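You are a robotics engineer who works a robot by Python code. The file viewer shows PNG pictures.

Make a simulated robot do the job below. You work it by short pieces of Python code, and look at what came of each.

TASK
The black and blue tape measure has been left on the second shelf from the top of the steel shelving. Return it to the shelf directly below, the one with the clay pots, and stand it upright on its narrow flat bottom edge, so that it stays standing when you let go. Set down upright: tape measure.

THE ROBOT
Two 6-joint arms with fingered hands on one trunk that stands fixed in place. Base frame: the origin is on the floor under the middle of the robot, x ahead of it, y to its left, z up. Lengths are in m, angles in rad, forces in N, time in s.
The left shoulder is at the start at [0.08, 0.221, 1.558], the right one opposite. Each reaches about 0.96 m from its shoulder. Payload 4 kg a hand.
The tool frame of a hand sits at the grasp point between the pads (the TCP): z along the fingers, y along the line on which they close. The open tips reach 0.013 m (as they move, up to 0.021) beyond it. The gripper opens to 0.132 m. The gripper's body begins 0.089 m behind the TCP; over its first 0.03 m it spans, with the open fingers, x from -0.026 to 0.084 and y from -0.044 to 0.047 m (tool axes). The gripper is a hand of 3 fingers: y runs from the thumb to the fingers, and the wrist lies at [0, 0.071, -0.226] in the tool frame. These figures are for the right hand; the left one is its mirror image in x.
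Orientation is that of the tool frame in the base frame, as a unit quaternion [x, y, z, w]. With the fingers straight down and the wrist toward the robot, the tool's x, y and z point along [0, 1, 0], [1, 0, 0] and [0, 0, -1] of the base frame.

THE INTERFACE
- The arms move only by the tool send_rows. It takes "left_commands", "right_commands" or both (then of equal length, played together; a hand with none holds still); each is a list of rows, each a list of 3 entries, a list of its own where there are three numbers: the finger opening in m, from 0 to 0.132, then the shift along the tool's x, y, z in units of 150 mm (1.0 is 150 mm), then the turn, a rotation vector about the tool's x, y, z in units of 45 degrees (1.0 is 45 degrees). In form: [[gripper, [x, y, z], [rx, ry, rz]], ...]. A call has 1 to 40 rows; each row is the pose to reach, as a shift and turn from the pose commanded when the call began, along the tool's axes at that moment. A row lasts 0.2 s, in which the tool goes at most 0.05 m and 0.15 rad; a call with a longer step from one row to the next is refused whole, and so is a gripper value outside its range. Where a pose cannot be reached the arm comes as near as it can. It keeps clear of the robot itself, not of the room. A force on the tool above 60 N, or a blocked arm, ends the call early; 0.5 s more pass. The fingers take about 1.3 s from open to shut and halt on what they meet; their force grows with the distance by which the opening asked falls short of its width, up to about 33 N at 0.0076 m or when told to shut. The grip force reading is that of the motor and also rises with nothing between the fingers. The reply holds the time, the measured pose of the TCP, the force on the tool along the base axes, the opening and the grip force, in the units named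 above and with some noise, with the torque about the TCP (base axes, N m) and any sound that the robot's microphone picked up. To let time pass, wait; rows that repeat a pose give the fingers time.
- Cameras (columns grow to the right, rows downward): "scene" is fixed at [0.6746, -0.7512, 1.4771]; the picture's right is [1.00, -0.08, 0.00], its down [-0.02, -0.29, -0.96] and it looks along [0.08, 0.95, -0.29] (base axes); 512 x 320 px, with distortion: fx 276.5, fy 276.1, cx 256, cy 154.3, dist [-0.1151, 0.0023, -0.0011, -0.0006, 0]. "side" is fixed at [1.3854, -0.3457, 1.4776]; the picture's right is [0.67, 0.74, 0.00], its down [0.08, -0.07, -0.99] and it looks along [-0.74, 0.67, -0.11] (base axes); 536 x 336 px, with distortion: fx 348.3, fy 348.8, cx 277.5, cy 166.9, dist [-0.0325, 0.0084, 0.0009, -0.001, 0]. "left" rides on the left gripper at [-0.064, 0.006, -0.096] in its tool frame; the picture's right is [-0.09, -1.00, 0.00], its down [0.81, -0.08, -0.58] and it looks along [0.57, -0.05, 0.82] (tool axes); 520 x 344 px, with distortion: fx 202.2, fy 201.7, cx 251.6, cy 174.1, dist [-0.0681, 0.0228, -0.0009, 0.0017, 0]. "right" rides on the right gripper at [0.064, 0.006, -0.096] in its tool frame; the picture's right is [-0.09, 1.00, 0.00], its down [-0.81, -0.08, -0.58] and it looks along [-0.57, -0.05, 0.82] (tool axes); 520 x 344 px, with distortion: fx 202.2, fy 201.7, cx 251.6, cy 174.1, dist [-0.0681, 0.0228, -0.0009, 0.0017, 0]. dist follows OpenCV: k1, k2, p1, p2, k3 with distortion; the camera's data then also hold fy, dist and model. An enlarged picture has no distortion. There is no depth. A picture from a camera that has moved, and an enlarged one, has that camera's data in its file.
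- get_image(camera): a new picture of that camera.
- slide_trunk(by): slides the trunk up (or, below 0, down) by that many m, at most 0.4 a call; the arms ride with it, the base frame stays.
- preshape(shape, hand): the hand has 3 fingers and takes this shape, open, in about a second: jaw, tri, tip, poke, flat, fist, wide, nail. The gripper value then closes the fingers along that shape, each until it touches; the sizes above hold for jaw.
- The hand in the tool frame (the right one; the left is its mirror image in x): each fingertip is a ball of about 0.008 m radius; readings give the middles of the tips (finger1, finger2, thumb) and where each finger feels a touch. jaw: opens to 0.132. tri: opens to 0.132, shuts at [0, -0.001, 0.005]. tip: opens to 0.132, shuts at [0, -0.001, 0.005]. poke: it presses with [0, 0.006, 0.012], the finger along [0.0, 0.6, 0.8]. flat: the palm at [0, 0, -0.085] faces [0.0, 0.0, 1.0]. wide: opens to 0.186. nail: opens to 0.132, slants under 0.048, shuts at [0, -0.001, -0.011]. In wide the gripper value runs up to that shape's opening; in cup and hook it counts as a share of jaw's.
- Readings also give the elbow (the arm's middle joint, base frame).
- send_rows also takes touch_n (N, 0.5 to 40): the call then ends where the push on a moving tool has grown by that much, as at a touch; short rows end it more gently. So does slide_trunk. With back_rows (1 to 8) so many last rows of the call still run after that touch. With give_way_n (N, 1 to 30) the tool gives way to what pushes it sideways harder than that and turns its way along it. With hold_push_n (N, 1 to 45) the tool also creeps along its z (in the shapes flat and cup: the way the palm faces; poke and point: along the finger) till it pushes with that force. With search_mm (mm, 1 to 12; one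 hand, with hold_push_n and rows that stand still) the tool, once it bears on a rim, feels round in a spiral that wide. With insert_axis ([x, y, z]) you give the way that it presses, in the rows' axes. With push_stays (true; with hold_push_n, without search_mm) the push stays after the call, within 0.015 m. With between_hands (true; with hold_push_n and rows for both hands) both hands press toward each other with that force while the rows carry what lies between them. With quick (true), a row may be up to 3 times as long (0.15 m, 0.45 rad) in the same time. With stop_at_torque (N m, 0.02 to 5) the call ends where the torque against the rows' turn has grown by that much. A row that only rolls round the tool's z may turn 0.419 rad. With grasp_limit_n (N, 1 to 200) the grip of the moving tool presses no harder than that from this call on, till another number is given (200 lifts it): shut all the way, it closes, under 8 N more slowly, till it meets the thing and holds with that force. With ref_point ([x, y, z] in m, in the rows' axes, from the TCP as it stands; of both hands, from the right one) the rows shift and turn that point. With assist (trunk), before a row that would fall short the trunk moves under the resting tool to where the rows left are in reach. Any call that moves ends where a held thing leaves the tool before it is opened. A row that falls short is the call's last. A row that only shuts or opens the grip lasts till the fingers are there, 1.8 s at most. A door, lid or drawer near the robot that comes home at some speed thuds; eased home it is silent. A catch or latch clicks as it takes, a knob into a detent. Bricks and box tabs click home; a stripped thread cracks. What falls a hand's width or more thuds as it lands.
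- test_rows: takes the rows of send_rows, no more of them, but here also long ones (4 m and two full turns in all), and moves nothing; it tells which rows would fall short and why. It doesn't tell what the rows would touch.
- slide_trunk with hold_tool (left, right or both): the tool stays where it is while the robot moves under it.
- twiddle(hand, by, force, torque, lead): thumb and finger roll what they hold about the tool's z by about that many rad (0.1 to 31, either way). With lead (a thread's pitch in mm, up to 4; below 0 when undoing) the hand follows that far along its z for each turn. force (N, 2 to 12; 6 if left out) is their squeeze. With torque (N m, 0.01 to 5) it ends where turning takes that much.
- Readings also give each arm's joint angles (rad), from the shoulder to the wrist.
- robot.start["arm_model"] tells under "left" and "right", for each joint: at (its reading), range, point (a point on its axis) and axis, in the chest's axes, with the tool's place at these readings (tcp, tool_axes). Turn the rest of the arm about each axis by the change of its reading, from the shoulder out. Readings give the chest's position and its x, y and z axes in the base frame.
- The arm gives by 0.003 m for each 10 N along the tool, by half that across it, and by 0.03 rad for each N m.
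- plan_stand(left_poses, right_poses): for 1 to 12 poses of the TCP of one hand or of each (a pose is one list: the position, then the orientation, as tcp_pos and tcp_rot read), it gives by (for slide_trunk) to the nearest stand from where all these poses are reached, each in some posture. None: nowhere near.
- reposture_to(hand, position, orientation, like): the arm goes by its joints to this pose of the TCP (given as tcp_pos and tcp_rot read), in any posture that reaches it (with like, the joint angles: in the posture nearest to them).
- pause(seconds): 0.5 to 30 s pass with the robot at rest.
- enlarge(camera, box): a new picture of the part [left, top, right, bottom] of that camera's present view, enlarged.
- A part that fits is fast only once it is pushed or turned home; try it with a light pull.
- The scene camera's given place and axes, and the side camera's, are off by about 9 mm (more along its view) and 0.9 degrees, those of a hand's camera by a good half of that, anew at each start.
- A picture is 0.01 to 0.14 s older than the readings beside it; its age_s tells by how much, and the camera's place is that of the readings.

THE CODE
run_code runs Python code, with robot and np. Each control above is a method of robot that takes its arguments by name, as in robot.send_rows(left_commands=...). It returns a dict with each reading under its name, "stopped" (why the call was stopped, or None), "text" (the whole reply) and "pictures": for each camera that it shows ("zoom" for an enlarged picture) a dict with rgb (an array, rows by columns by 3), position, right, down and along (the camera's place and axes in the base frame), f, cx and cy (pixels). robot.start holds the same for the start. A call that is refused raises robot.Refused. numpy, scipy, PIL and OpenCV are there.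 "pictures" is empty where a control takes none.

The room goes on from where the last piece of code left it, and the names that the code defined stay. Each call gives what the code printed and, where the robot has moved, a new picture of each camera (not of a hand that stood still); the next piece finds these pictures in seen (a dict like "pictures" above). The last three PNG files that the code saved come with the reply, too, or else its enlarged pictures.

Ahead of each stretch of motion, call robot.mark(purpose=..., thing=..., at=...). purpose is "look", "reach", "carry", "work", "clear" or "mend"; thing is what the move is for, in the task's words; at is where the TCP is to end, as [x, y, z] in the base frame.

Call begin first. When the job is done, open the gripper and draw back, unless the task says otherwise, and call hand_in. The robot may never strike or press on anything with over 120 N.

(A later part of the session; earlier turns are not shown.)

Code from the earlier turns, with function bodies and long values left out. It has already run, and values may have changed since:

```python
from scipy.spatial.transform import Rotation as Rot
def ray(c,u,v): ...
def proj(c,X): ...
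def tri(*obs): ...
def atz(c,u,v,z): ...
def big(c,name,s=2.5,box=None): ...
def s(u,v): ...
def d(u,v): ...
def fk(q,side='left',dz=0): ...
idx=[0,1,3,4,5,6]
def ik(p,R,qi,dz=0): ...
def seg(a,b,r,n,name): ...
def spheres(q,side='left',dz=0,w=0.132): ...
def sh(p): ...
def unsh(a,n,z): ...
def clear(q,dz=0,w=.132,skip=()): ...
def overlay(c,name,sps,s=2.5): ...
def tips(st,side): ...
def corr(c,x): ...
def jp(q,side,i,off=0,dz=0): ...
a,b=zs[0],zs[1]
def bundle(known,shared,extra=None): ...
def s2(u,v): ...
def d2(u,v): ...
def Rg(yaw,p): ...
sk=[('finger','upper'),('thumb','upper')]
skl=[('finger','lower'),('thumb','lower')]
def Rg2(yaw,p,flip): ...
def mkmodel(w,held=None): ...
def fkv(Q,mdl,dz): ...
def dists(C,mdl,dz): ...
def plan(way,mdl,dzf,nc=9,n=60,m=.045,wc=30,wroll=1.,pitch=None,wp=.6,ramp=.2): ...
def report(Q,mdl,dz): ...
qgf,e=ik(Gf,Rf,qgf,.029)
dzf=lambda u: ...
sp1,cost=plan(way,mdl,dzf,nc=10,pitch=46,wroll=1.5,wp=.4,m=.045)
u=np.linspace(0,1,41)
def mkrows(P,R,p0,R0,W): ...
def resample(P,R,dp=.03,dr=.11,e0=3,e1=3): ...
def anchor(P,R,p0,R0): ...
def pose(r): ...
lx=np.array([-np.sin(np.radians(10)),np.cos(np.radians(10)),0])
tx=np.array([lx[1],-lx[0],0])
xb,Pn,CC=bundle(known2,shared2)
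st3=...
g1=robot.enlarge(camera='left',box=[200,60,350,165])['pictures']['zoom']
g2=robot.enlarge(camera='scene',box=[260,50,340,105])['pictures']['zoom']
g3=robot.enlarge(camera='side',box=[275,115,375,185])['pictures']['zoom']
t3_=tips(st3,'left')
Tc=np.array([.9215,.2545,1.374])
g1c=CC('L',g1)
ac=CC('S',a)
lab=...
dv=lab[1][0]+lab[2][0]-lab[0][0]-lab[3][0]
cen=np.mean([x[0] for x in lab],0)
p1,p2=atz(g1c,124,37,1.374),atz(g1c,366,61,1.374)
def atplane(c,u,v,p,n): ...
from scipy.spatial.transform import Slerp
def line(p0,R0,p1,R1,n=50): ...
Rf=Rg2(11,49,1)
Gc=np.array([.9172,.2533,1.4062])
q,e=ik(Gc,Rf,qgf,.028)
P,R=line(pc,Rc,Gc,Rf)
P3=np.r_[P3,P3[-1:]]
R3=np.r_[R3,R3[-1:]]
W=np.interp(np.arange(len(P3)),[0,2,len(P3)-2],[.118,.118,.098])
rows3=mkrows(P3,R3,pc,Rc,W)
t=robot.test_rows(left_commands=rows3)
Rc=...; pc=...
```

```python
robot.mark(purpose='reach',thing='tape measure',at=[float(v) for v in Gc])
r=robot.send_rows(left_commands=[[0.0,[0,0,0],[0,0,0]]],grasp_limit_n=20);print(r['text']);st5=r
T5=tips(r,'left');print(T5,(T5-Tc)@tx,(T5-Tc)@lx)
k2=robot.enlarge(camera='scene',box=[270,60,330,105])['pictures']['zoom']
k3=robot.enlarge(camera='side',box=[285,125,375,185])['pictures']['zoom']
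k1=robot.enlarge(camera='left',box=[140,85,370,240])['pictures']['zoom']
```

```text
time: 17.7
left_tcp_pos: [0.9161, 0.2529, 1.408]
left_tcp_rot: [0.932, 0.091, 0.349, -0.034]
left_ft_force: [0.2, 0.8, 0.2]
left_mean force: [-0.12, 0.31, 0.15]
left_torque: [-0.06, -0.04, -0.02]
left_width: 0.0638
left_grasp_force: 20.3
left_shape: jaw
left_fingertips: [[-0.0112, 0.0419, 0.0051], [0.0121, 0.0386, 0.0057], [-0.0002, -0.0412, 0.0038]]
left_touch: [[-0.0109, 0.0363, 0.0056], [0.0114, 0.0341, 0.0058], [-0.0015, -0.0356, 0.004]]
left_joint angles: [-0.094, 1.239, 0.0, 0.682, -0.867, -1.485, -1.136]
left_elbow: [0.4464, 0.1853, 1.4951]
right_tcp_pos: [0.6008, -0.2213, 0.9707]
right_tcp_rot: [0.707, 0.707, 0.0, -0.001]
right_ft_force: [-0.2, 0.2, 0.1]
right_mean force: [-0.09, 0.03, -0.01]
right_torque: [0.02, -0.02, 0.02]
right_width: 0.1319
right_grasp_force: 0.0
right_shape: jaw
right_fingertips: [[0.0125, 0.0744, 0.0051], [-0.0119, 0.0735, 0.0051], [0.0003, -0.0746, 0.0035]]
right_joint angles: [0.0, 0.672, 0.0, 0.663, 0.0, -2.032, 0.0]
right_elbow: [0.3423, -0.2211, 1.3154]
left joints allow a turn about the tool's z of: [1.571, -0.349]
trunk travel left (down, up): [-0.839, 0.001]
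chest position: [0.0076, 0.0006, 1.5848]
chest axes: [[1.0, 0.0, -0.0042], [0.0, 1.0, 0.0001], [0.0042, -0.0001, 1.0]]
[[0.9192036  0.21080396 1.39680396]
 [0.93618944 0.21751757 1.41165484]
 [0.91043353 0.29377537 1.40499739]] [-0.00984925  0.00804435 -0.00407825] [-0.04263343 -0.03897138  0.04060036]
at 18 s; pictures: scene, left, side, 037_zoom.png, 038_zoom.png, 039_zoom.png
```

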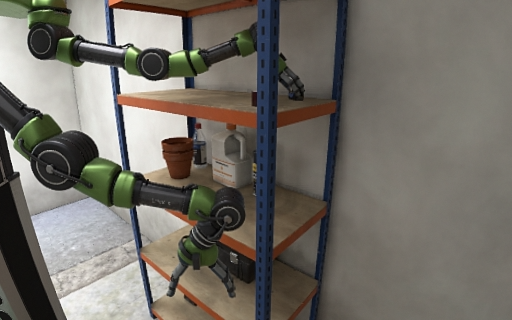

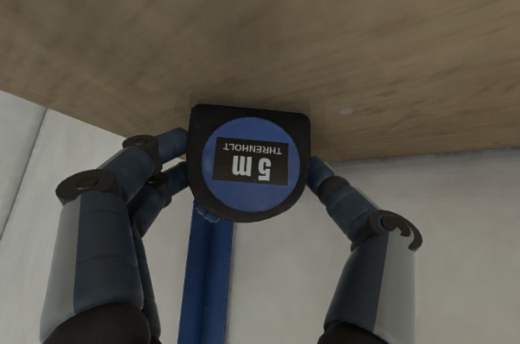

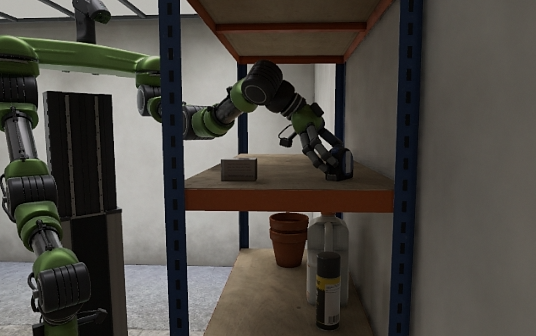

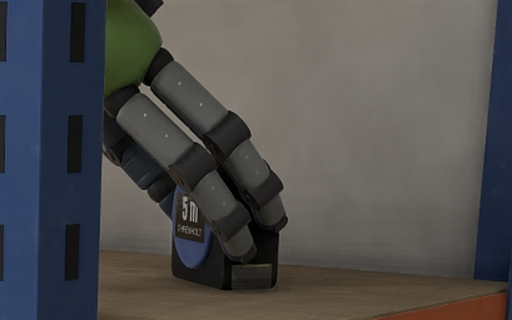

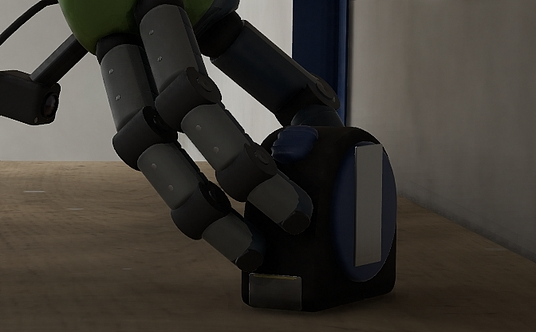

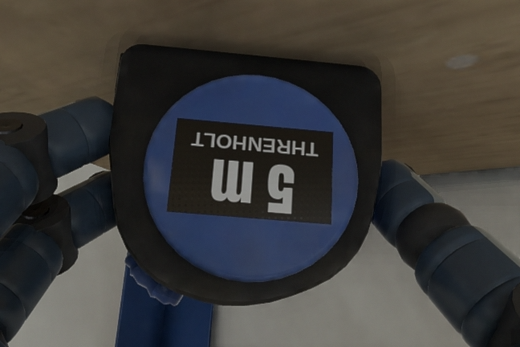

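```python
pm,Rm=pose(st5)
held=[Rm.T@(Tc+lx*i*.02+[0,0,h]-pm) for i in(-1,1) for h in(.014,.05)]
mdlh=mkmodel(.07,held)
Plift=np.array([.889,.236,1.462]);ql,e=ik(Plift,Rf,qgf,.028)
Rpl=Rg2(11,49,1);Ppl=np.array([.722,.19,.953+.034]);Pab=Ppl+[-.008,-.008,.032]
qab,e=ik(Pab,Rpl,np.array([-.2,.3,0,1.2,-1,-1.2,-.8]),.028);print(sh(Ppl),qab,e)
qpl,e=ik(Ppl,Rpl,qab,.028);print(clear(qpl,.028,w=.11,skip=skl))
way=[ql,sp1(.9),sp1(.78),sp1(.62),sp1(.45),sp1(.3)+[0,-.15,0,0,0,.3,0],qab]
dzc=lambda u:u*0+.028
sp2,cost=plan(way,mdlh,dzc,nc=10,pitch=49,wroll=1.5,wp=.4,m=.05);print(cost)
report(sp2(u),mdlh,dzc(u))
```

```text
[0.66136809 0.13254903 0.987     ] [-0.26595858  0.40873113  0.          1.07055401 -0.9589208  -1.35035075
 -0.68075731] 2.229777928762072e-11
[(0.038, 'cam', 'lower'), (0.085, 'thumb', 'can'), (0.086, 'elbow', 'upper')]
2.6700884547787047
0 [0.889 0.236 1.462] n0.28 y/p/r -168 48 0 [-0.12  1.23  0.85 -0.87 -1.61 -1.25] [(0.044, 'tape', 'upper'), (0.052, 'wrist', 'top')]
1 [0.853 0.206 1.484] n0.23 y/p/r -167 44 -1 [-0.19  1.11  1.13 -0.97 -1.71 -1.29] [(0.029, 'elbow', 'upper'), (0.044, 'wrist', 'top')]
2 [0.813 0.177 1.5  ] n0.18 y/p/r -166 40 -1 [-0.26  1.02  1.36 -1.06 -1.78 -1.33] [(0.024, 'elbow', 'upper'), (0.042, 'wrist', 'top')]
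3 [0.775 0.15  1.51 ] n0.14 y/p/r -166 36 -1 [-0.33  0.95  1.53 -1.14 -1.82 -1.36] [(0.039, 'elbow', 'upper'), (0.046, 'wrist', 'top')]
4 [0.74  0.126 1.517] n0.10 y/p/r -167 34 -1 [-0.4   0.89  1.66 -1.21 -1.85 -1.39] [(0.054, 'tape', 'box'), (0.06, 'elbow', 'upper')]
5 [0.711 0.104 1.52 ] n0.06 y/p/r -168 32 -1 [-0.46  0.84  1.76 -1.26 -1.86 -1.41] [(0.057, 'tape', 'box'), (0.073, 'finger', 'postNF')]
6 [0.688 0.085 1.519] n0.03 y/p/r -169 31 -1 [-0.51  0.8   1.83 -1.29 -1.87 -1.43] [(0.061, 'tape', 'box'), (0.074, 'finger', 'postNF')]
7 [0.669 0.067 1.514] n0.01 y/p/r -171 31 -1 [-0.56  0.77  1.89 -1.3  -1.88 -1.45] [(0.066, 'tape', 'box'), (0.077, 'finger', 'postNF')]
8 [0.654 0.05  1.506] n-0.02 y/p/r -174 31 -1 [-0.59  0.74  1.93 -1.3  -1.88 -1.47] [(0.069, 'tape', 'box'), (0.077, 'finger', 'postNF')]
9 [0.643 0.034 1.496] n-0.04 y/p/r -177 32 0 [-0.62  0.71  1.96 -1.28 -1.89 -1.48] [(0.073, 'tape', 'box'), (0.077, 'finger', 'postNF')]
10 [0.634 0.019 1.484] n-0.05 y/p/r -179 33 0 [-0.64  0.69  1.98 -1.25 -1.89 -1.48] [(0.07, 'tape', 'upper'), (0.079, 'tape', 'box')]
11 [0.627 0.005 1.471] n-0.07 y/p/r 177 34 0 [-0.66  0.66  1.99 -1.22 -1.89 -1.48] [(0.06, 'tape', 'upper'), (0.085, 'finger', 'postNF')]
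12 [ 0.62  -0.008  1.456] n-0.08 y/p/r 175 35 0 [-0.68  0.64  1.99 -1.2  -1.89 -1.48] [(0.053, 'tape', 'upper'), (0.088, 'tape', 'postNF')]
13 [ 0.615 -0.019  1.441] n-0.09 y/p/r 173 37 0 [-0.7   0.61  1.99 -1.18 -1.89 -1.47] [(0.05, 'tape', 'upper'), (0.091, 'fore0', 'rightarm')]
14 [ 0.61  -0.028  1.426] n-0.10 y/p/r 172 38 0 [-0.71  0.59  1.99 -1.16 -1.89 -1.46] [(0.05, 'tape', 'upper'), (0.086, 'fore0', 'rightarm')]
15 [ 0.606 -0.035  1.409] n-0.11 y/p/r 171 39 0 [-0.72  0.56  1.98 -1.14 -1.89 -1.44] [(0.05, 'thumb', 'upper'), (0.082, 'fore0', 'rightarm')]
16 [ 0.604 -0.041  1.393] n-0.12 y/p/r 170 40 0 [-0.73  0.54  1.97 -1.12 -1.89 -1.42] [(0.05, 'thumb', 'upper'), (0.079, 'fore0', 'rightarm')]
17 [ 0.602 -0.044  1.376] n-0.12 y/p/r 170 42 0 [-0.73  0.52  1.95 -1.1  -1.89 -1.4 ] [(0.052, 'thumb', 'upper'), (0.078, 'fore0', 'rightarm')]
18 [ 0.602 -0.045  1.359] n-0.12 y/p/r 170 43 0 [-0.72  0.51  1.93 -1.08 -1.89 -1.38] [(0.053, 'thumb', 'upper'), (0.078, 'fore', 'rightarm')]
19 [ 0.604 -0.044  1.342] n-0.12 y/p/r 170 45 0 [-0.71  0.49  1.91 -1.06 -1.89 -1.36] [(0.052, 'thumb', 'upper'), (0.076, 'fore', 'rightarm')]
20 [ 0.606 -0.041  1.324] n-0.12 y/p/r 170 46 0 [-0.7   0.48  1.88 -1.04 -1.89 -1.34] [(0.049, 'thumb', 'upper'), (0.075, 'fore', 'rightarm')]
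21 [ 0.609 -0.037  1.307] n-0.11 y/p/r 171 48 0 [-0.69  0.47  1.86 -1.02 -1.89 -1.32] [(0.05, 'thumb', 'upper'), (0.074, 'fore', 'rightarm')]
22 [ 0.612 -0.031  1.289] n-0.10 y/p/r 172 49 0 [-0.67  0.45  1.83 -1.   -1.88 -1.29] [(0.05, 'tape', 'upper'), (0.075, 'fore', 'rightarm')]
23 [ 0.616 -0.024  1.272] n-0.10 y/p/r 173 50 0 [-0.66  0.44  1.8  -0.99 -1.87 -1.26] [(0.051, 'tape', 'upper'), (0.076, 'fore', 'rightarm')]
24 [ 0.62  -0.017  1.254] n-0.09 y/p/r 174 50 0 [-0.64  0.42  1.77 -0.97 -1.86 -1.23] [(0.057, 'tape', 'upper'), (0.075, 'wrist', 'rightarm')]
25 [ 0.624 -0.009  1.236] n-0.08 y/p/r 175 51 0 [-0.63  0.41  1.74 -0.97 -1.84 -1.19] [(0.056, 'palm', 'upper'), (0.074, 'wrist', 'rightarm')]
26 [ 6.280e-01 -1.000e-03  1.218e+00] n-0.07 y/p/r 176 51 0 [-0.61  0.39  1.71 -0.96 -1.82 -1.15] [(0.05, 'palm', 'upper'), (0.075, 'wrist', 'rightarm')]
27 [0.633 0.009 1.201] n-0.06 y/p/r 177 51 0 [-0.6   0.38  1.67 -0.95 -1.79 -1.11] [(0.049, 'palm', 'upper'), (0.077, 'wrist', 'rightarm')]
28 [0.638 0.019 1.184] n-0.05 y/p/r 179 51 0 [-0.58  0.37  1.64 -0.95 -1.76 -1.07] [(0.051, 'palm', 'upper'), (0.076, 'finger', 'postNF')]
29 [0.643 0.029 1.167] n-0.04 y/p/r -179 50 0 [-0.56  0.35  1.6  -0.95 -1.73 -1.03] [(0.056, 'palm', 'upper'), (0.075, 'finger', 'postNF')]
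30 [0.648 0.041 1.151] n-0.03 y/p/r -178 50 0 [-0.54  0.34  1.57 -0.95 -1.7  -0.99] [(0.06, 'flange', 'upper'), (0.076, 'finger', 'postNF')]
31 [0.654 0.053 1.136] n-0.01 y/p/r -177 50 0 [-0.52  0.34  1.53 -0.95 -1.67 -0.95] [(0.064, 'flange', 'upper'), (0.079, 'finger', 'postNF')]
32 [0.66  0.065 1.121] n-0.00 y/p/r -176 49 0 [-0.49  0.33  1.49 -0.94 -1.64 -0.91] [(0.07, 'flange', 'upper'), (0.083, 'finger', 'postNF')]
33 [0.666 0.078 1.106] n0.01 y/p/r -175 49 0 [-0.47  0.33  1.45 -0.94 -1.6  -0.88] [(0.066, 'wrist', 'upper'), (0.086, 'finger', 'postNF')]
34 [0.673 0.092 1.092] n0.03 y/p/r -174 49 0 [-0.44  0.33  1.4  -0.94 -1.57 -0.85] [(0.058, 'wrist', 'upper'), (0.091, 'finger', 'postNF')]
35 [0.68  0.106 1.079] n0.04 y/p/r -173 49 0 [-0.41  0.34  1.35 -0.94 -1.53 -0.82] [(0.053, 'wrist', 'upper'), (0.081, 'tape', 'lower')]
36 [0.686 0.121 1.066] n0.06 y/p/r -172 48 0 [-0.39  0.34  1.3  -0.95 -1.5  -0.79] [(0.05, 'wrist', 'upper'), (0.068, 'tape', 'lower')]
37 [0.693 0.136 1.054] n0.07 y/p/r -171 48 0 [-0.36  0.36  1.25 -0.95 -1.46 -0.76] [(0.05, 'wrist', 'upper'), (0.056, 'tape', 'lower')]
38 [0.7   0.151 1.042] n0.09 y/p/r -170 48 0 [-0.33  0.37  1.2  -0.95 -1.42 -0.73] [(0.044, 'tape', 'lower'), (0.053, 'wrist', 'upper')]
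39 [0.707 0.166 1.03 ] n0.11 y/p/r -169 48 0 [-0.3   0.39  1.13 -0.95 -1.39 -0.71] [(0.032, 'tape', 'lower'), (0.06, 'wrist', 'upper')]
40 [0.714 0.182 1.019] n0.12 y/p/r -168 48 0 [-0.27  0.41  1.07 -0.96 -1.35 -0.68] [(0.021, 'tape', 'lower'), (0.068, 'wrist', 'upper')]
at 18 s; pictures: none, as the robot has not moved
```

```python
t=np.linspace(0,1,60)[:,None];c_=pc+[-.002,-.001,.032]
P=(1-t)**2*pc+2*t*(1-t)*c_+t**2*Plift;R=np.array([Rc]*60)
P4,R4=resample(P,R,.018,.1,2,2);rows4=mkrows(P4,R4,pc,Rc,0.)
robot.mark(purpose='carry',thing='tape measure',at=[float(v) for v in Ppl])
r=robot.send_rows(left_commands=rows4);print(len(rows4),r['text']);st6=r
if r['stopped'] is None: pc,Rc=P4[-1],R4[-1]
m1=robot.enlarge(camera='left',box=[140,85,370,240])['pictures']['zoom']
```

```text
6 time: 19.3
left_tcp_pos: [0.887, 0.2369, 1.4638]
left_tcp_rot: [0.933, 0.09, 0.348, -0.035]
left_ft_force: [0.5, 0.1, -3.0]
left_torque: [0.01, -0.03, 0.01]
left_width: 0.0638
left_grasp_force: 20.6
left_shape: jaw
left_fingertips: [[-0.0112, 0.0419, 0.0051], [0.0121, 0.0386, 0.0057], [-0.0002, -0.0412, 0.0038]]
left_touch: [[-0.011, 0.036, 0.0052], [0.0116, 0.0332, 0.0059], [-0.0005, -0.0345, 0.0036]]
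left_joint angles: [-0.122, 1.208, 0.0, 0.923, -0.878, -1.641, -1.281]
left_elbow: [0.4436, 0.1761, 1.4865]
right_tcp_pos: [0.6009, -0.2212, 0.9706]
right_tcp_rot: [0.707, 0.707, 0.0, -0.002]
right_ft_force: [0.3, 0.0, 0.4]
right_torque: [0.0, 0.03, 0.0]
right_width: 0.1319
right_grasp_force: 0.0
right_shape: jaw
right_fingertips: [[0.0125, 0.0744, 0.0051], [-0.0119, 0.0735, 0.0051], [0.0003, -0.0746, 0.0035]]
right_joint angles: [0.0, 0.672, 0.0, 0.663, 0.0, -2.032, 0.0]
right_elbow: [0.3423, -0.2211, 1.3154]
left joints allow a turn about the tool's z of: [1.571, -4.363]
trunk travel left (down, up): [-0.839, 0.001]
chest position: [0.0079, 0.0006, 1.5848]
chest axes: [[1.0, 0.0, -0.0044], [0.0, 1.0, 0.0001], [0.0044, -0.0001, 1.0]]
at 19 s; pictures: scene, left, side, 042_zoom.png
```

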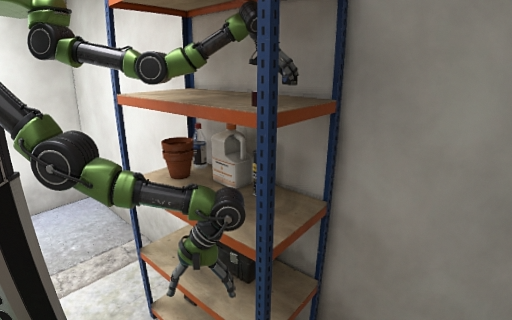

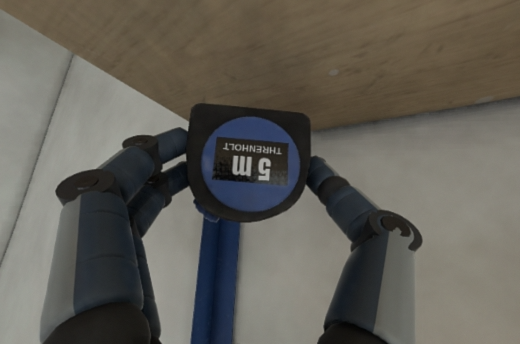

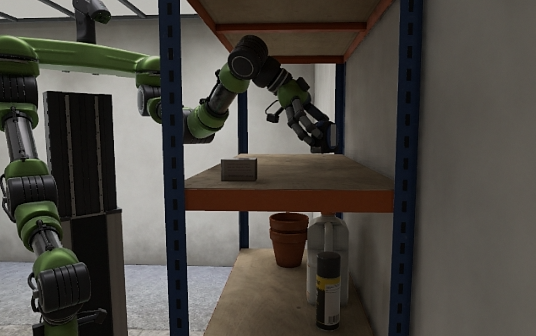

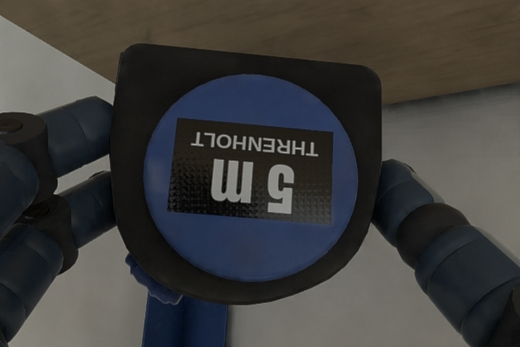

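```python
P,R,_=fkv(sp2(np.linspace(0,1,300)),mdlh,.028);P,R=anchor(P,R,pc,Rc);P5,R5=resample(P,R,.032,.12,3,4)
rows5=mkrows(P5,R5,pc,Rc,0.);print(len(rows5),P5[-1])
t=robot.test_rows(left_commands=rows5);print(t['text'])
if 'every row is in reach' in t['text']:
    robot.mark(purpose='carry',thing='tape measure',at=[float(v) for v in Ppl])
    r=robot.send_rows(left_commands=rows5);print(r['text']);st7=r
    if r['stopped'] is None: pc,Rc=P5[-1],R5[-1]
    n1=robot.enlarge(camera='left',box=[140,85,370,240])['pictures']['zoom']
    n2=robot.enlarge(camera='scene',box=[195,150,285,220])['pictures']['zoom']
    n3=robot.enlarge(camera='side',box=[205,250,345,336])['pictures']['zoom']
```

```text
35 [0.714 0.182 1.019]
every row is in reach
left fingertips at the last pose, as now bent (base frame): [[0.716, 0.139, 1.008], [0.733, 0.146, 1.024], [0.708, 0.222, 1.017]]
time: 27.7
left_tcp_pos: [0.7123, 0.1797, 1.0201]
left_tcp_rot: [0.932, 0.09, 0.349, -0.034]
left_ft_force: [0.2, 0.1, -2.8]
left_torque: [0.01, 0.03, 0.02]
left_width: 0.0637
left_grasp_force: 19.5
left_shape: jaw
left_fingertips: [[-0.0113, 0.0412, 0.0051], [0.0121, 0.0386, 0.0057], [-0.0002, -0.0412, 0.0038]]
left_touch: [[-0.0109, 0.0357, 0.0051], [0.011, 0.0332, 0.006], [-0.001, -0.0341, 0.004]]
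left_joint angles: [-0.271, 0.387, 0.0, 1.121, -0.956, -1.368, -0.7]
left_elbow: [0.2492, 0.1722, 1.2505]
right_tcp_pos: [0.6007, -0.2213, 0.9707]
right_tcp_rot: [0.707, 0.707, 0.0, -0.001]
right_ft_force: [0.0, -0.2, 0.2]
right_torque: [-0.02, 0.0, -0.01]
right_width: 0.1319
right_grasp_force: 0.0
right_shape: jaw
right_fingertips: [[0.0125, 0.0744, 0.0051], [-0.0119, 0.0735, 0.0051], [0.0003, -0.0746, 0.0035]]
right_joint angles: [0.0, 0.677, 0.0, 0.654, 0.0, -2.028, 0.0]
right_elbow: [0.3455, -0.2216, 1.3171]
left joints allow a turn about the tool's z of: [1.745, -4.014]
trunk travel left (down, up): [-0.839, 0.001]
chest position: [0.005, -0.0, 1.5845]
chest axes: [[1.0, 0.0, -0.0036], [0.0, 1.0, 0.0002], [0.0036, -0.0002, 1.0]]
at 28 s; pictures: scene, left, side, 046_zoom.png, 047_zoom.png, 048_zoom.png
```

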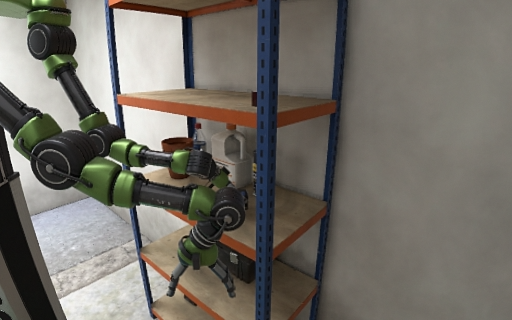

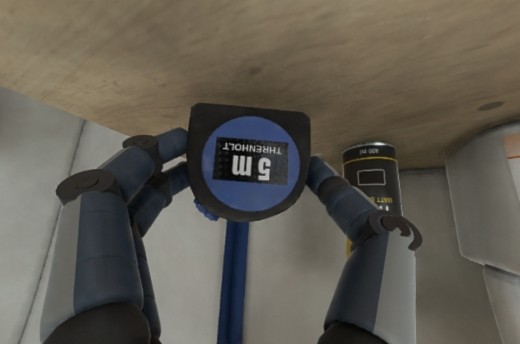

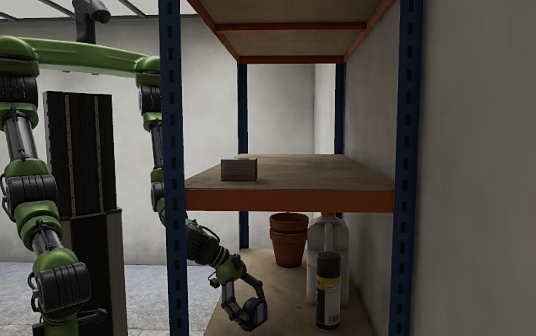

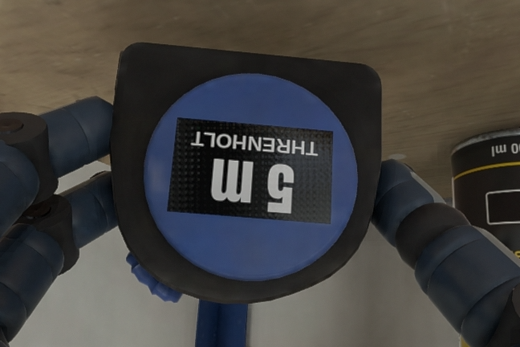

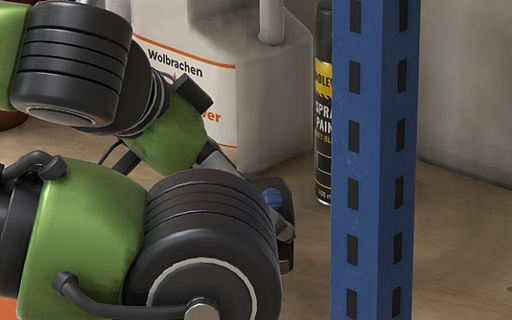

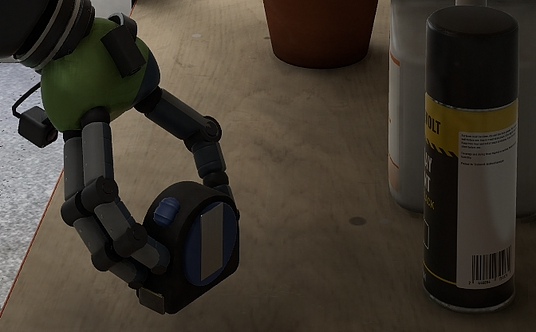

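```python
zz=np.r_[1.015,1.010,1.005,1.000,.996,.993,np.arange(.991,.9755,-.0015)]
P6=np.array([[pc[0],pc[1],z] for z in zz]);rows6=mkrows(P6,[Rc]*len(P6),pc,Rc,0.)
robot.mark(purpose='carry',thing='tape measure',at=[float(pc[0]),float(pc[1]),.985])
r=robot.send_rows(left_commands=rows6,touch_n=3.5);print(r['text']);st8=r
o1=robot.enlarge(camera='left',box=[140,85,370,240])['pictures']['zoom']
o3=robot.enlarge(camera='side',box=[215,280,305,336])['pictures']['zoom']
```

```text
time: 31.4
left_tcp_pos: [0.7145, 0.1816, 0.9846]
left_tcp_rot: [0.932, 0.09, 0.349, -0.034]
left_ft_force: [0.5, -0.1, -0.6]
left_torque: [0.0, -0.04, 0.01]
left_width: 0.0637
left_grasp_force: 20.1
left_shape: jaw
left_fingertips: [[-0.0113, 0.0412, 0.0051], [0.0121, 0.0386, 0.0057], [-0.0002, -0.0412, 0.0038]]
left_touch: [[-0.0116, 0.0362, 0.0055], [0.0113, 0.0336, 0.0066], [-0.0011, -0.0355, 0.0044]]
left_joint angles: [-0.269, 0.421, 0.0, 0.962, -0.983, -1.295, -0.593]
left_elbow: [0.2593, 0.1706, 1.2594]
right_tcp_pos: [0.6009, -0.2213, 0.9707]
right_tcp_rot: [0.707, 0.707, 0.0, -0.001]
right_ft_force: [-0.1, 0.1, -0.2]
right_torque: [0.0, 0.01, -0.01]
right_width: 0.1319
right_grasp_force: 0.0
right_shape: jaw
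right_fingertips: [[0.0125, 0.0744, 0.0051], [-0.0119, 0.0735, 0.0051], [0.0003, -0.0746, 0.0035]]
right_joint angles: [0.0, 0.677, 0.0, 0.653, 0.0, -2.026, 0.0]
right_elbow: [0.3451, -0.2195, 1.3155]
left joints allow a turn about the tool's z of: [1.92, -4.189]
trunk travel left (down, up): [-0.838, 0.002]
chest position: [0.0051, -0.0, 1.5845]
chest axes: [[1.0, 0.0, -0.0037], [0.0, 1.0, 0.0002], [0.0037, -0.0002, 1.0]]
stopped in row 16 (left hand): the force on the tool changed by as much as was asked; the commanded pose now lies on the row's line, as far along as the tool got
at 31 s; pictures: scene, left, side, 051_zoom.png, 052_zoom.png
```

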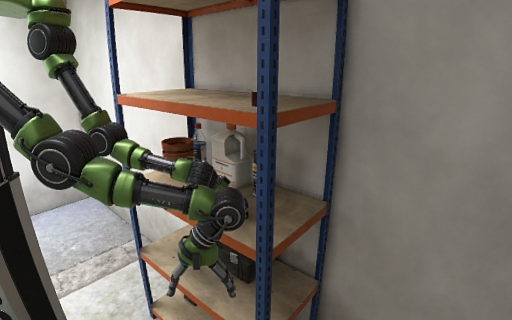

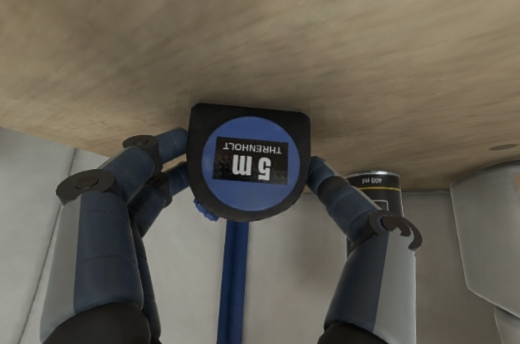

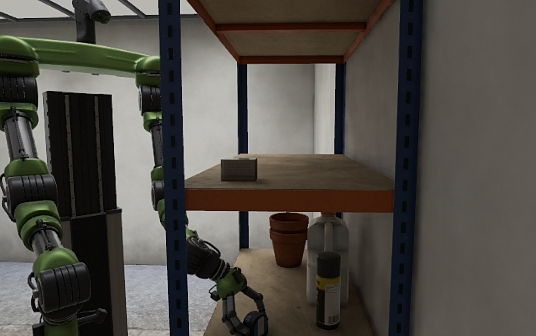

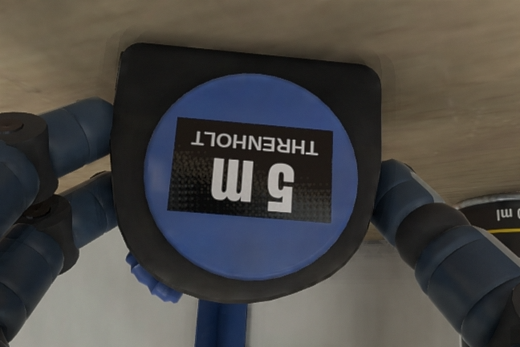

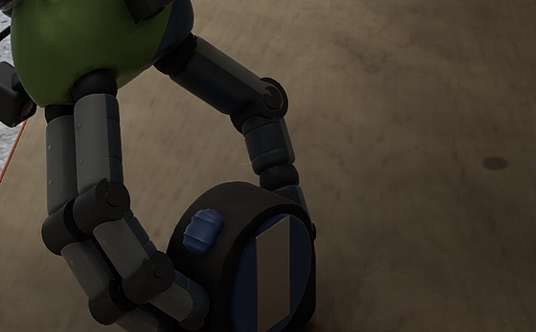

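```python
pc=np.array([pc[0],pc[1],.9846]);zt=Rc[:,2]
t=np.linspace(0,1,80)[:,None];c1_=pc-zt*.075;Pend=np.array([.61,.105,1.065]);c2_=pc-zt*.085+[-.012,-.01,0]
P=(1-t)**3*pc+3*t*(1-t)**2*c1_+3*t**2*(1-t)*c2_+t**3*Pend
P7,R7=resample(P,np.array([Rc]*80),.025,.1,3,3)
q=np.array(st8['left_joint angles']);Tn=pc+(Tc-pm)
for p in P7:
    q,e=ik(p,Rc,q,.028);dmin=min(np.linalg.norm(np.maximum(np.abs([(c-Tn)@tx,(c-Tn)@lx,c[2]-Tn[2]-.033])-[.021,.036,.033],0))-rr for c,rr,_ in spheres(q,dz=.028,w=.11))
    print(p.round(3),q[idx].round(2),round(e,4),clear(q,.028,w=.11)[:2],round(dmin,3))
Wo=[.068,.076,.088,.1,.11]
rows7=[[w,[0,0,0],[0,0,0]] for w in Wo]+mkrows(P7,R7,pc,Rc,.11)
t=robot.test_rows(left_commands=rows7);print(t['text'])
```

```text
[0.71  0.181 0.989] [-0.27  0.42  0.96 -0.98 -1.3  -0.59] 0.0 [(0.006, 'finger', 'lower'), (0.097, 'elbow', 'upper')] 0.004
[0.703 0.18  0.997] [-0.28  0.39  1.03 -0.97 -1.33 -0.63] 0.0 [(0.015, 'finger', 'lower'), (0.091, 'wrist', 'upper')] 0.009
[0.691 0.177 1.01 ] [-0.29  0.35  1.14 -0.96 -1.37 -0.67] 0.0 [(0.027, 'finger', 'lower'), (0.08, 'wrist', 'upper')] 0.014
[0.675 0.171 1.026] [-0.31  0.3   1.26 -0.95 -1.43 -0.72] 0.0 [(0.043, 'finger', 'lower'), (0.069, 'wrist', 'upper')] 0.019
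[0.659 0.162 1.039] [-0.34  0.25  1.35 -0.95 -1.48 -0.75] 0.0 [(0.056, 'finger', 'lower'), (0.065, 'wrist', 'upper')] 0.033
[0.644 0.149 1.049] [-0.38  0.22  1.43 -0.95 -1.54 -0.76] 0.0 [(0.066, 'finger', 'lower'), (0.069, 'wrist', 'upper')] 0.051
[0.629 0.132 1.056] [-0.42  0.21  1.47 -0.95 -1.59 -0.75] 0.0 [(0.073, 'finger', 'lower'), (0.08, 'wrist', 'upper')] 0.069
[0.619 0.119 1.061] [-0.46  0.2   1.5  -0.96 -1.63 -0.75] 0.0 [(0.078, 'finger', 'lower'), (0.091, 'wrist', 'upper')] 0.082
[0.613 0.11  1.064] [-0.48  0.19  1.51 -0.96 -1.65 -0.74] 0.0 [(0.082, 'finger', 'lower'), (0.099, 'wrist', 'upper')] 0.09
[0.61  0.105 1.065] [-0.49  0.19  1.52 -0.96 -1.67 -0.74] 0.0 [(0.084, 'finger', 'lower'), (0.104, 'wrist', 'upper')] 0.094
every row is in reach
left fingertips at the last pose, as now bent (base frame): [[0.611, 0.063, 1.052], [0.629, 0.069, 1.067], [0.604, 0.146, 1.06]]
at 31 s; pictures: scene, side
```

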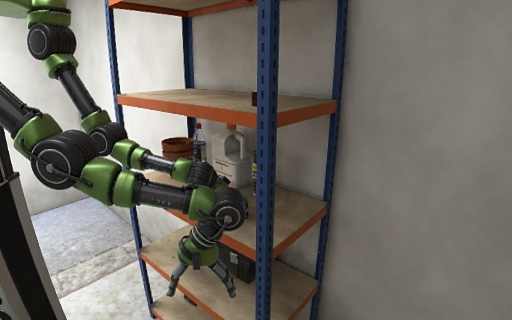

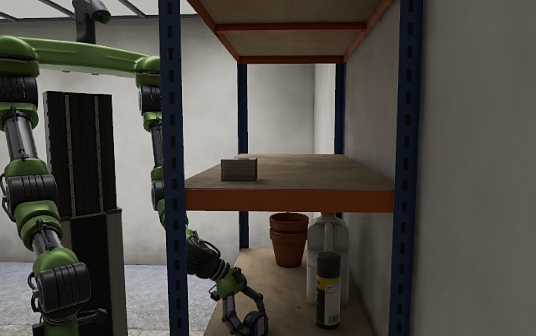

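```python
robot.mark(purpose='clear',thing='tape measure',at=[float(v) for v in Pend])
r=robot.send_rows(left_commands=rows7);print(r['text']);st9=r
w1=robot.enlarge(camera='left',box=[230,60,420,190])['pictures']['zoom']
w3=robot.enlarge(camera='side',box=[215,280,305,336])['pictures']['zoom']
w2=robot.enlarge(camera='scene',box=[150,70,345,230])['pictures']['zoom']
```

```text
time: 36.5
left_tcp_pos: [0.6088, 0.1039, 1.0641]
left_tcp_rot: [0.932, 0.089, 0.349, -0.034]
left_ft_force: [0.0, -0.5, 0.4]
left_torque: [0.0, -0.01, 0.02]
left_width: 0.1094
left_grasp_force: 0.1
left_shape: jaw
left_fingertips: [[-0.0116, 0.0638, 0.0054], [0.0119, 0.0637, 0.006], [0.0004, -0.0642, 0.0035]]
left_joint angles: [-0.497, 0.176, 0.0, 1.541, -0.965, -1.676, -0.74]
left_elbow: [0.1699, 0.1735, 1.2233]
right_tcp_pos: [0.6004, -0.2216, 0.971]
right_tcp_rot: [0.707, 0.707, 0.0, -0.001]
right_ft_force: [0.5, 0.6, 0.3]
right_torque: [0.0, 0.02, 0.0]
right_width: 0.1319
right_grasp_force: 0.0
right_shape: jaw
right_fingertips: [[0.0125, 0.0744, 0.0051], [-0.0119, 0.0735, 0.0051], [0.0003, -0.0746, 0.0035]]
right_joint angles: [0.0, 0.681, 0.0, 0.648, 0.0, -2.025, 0.0]
right_elbow: [0.3451, -0.2195, 1.3155]
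left joints allow a turn about the tool's z of: [1.92, -3.84]
trunk travel left (down, up): [-0.838, 0.002]
chest position: [0.0053, -0.0009, 1.5854]
chest axes: [[1.0, 0.0, -0.0029], [0.0, 1.0, 0.0004], [0.0029, -0.0004, 1.0]]
at 36 s; pictures: scene, left, side, 057_zoom.png, 058_zoom.png, 059_zoom.png
```

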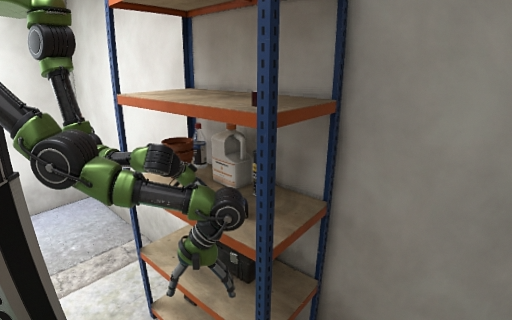

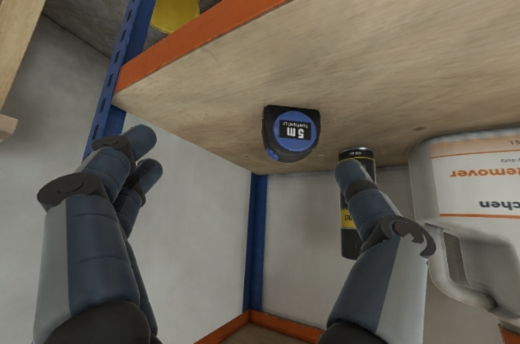

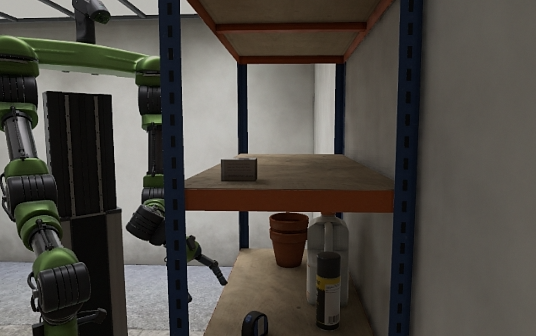

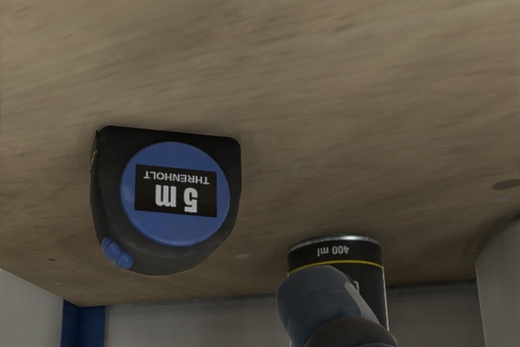

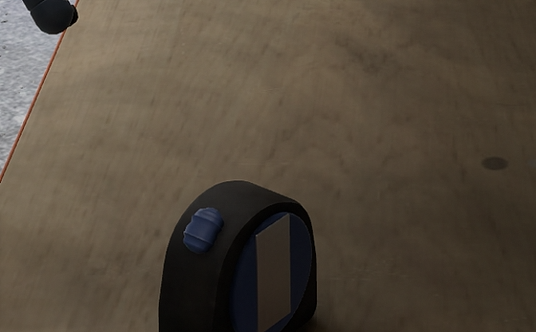

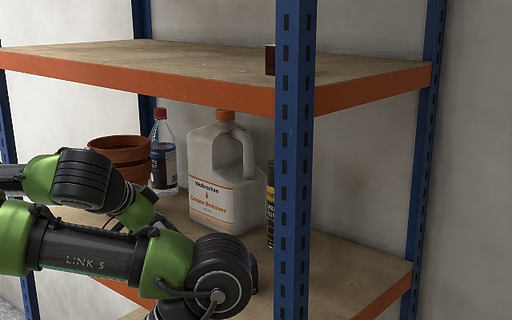

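Request:
hand_in()

```text
Handed in.
```

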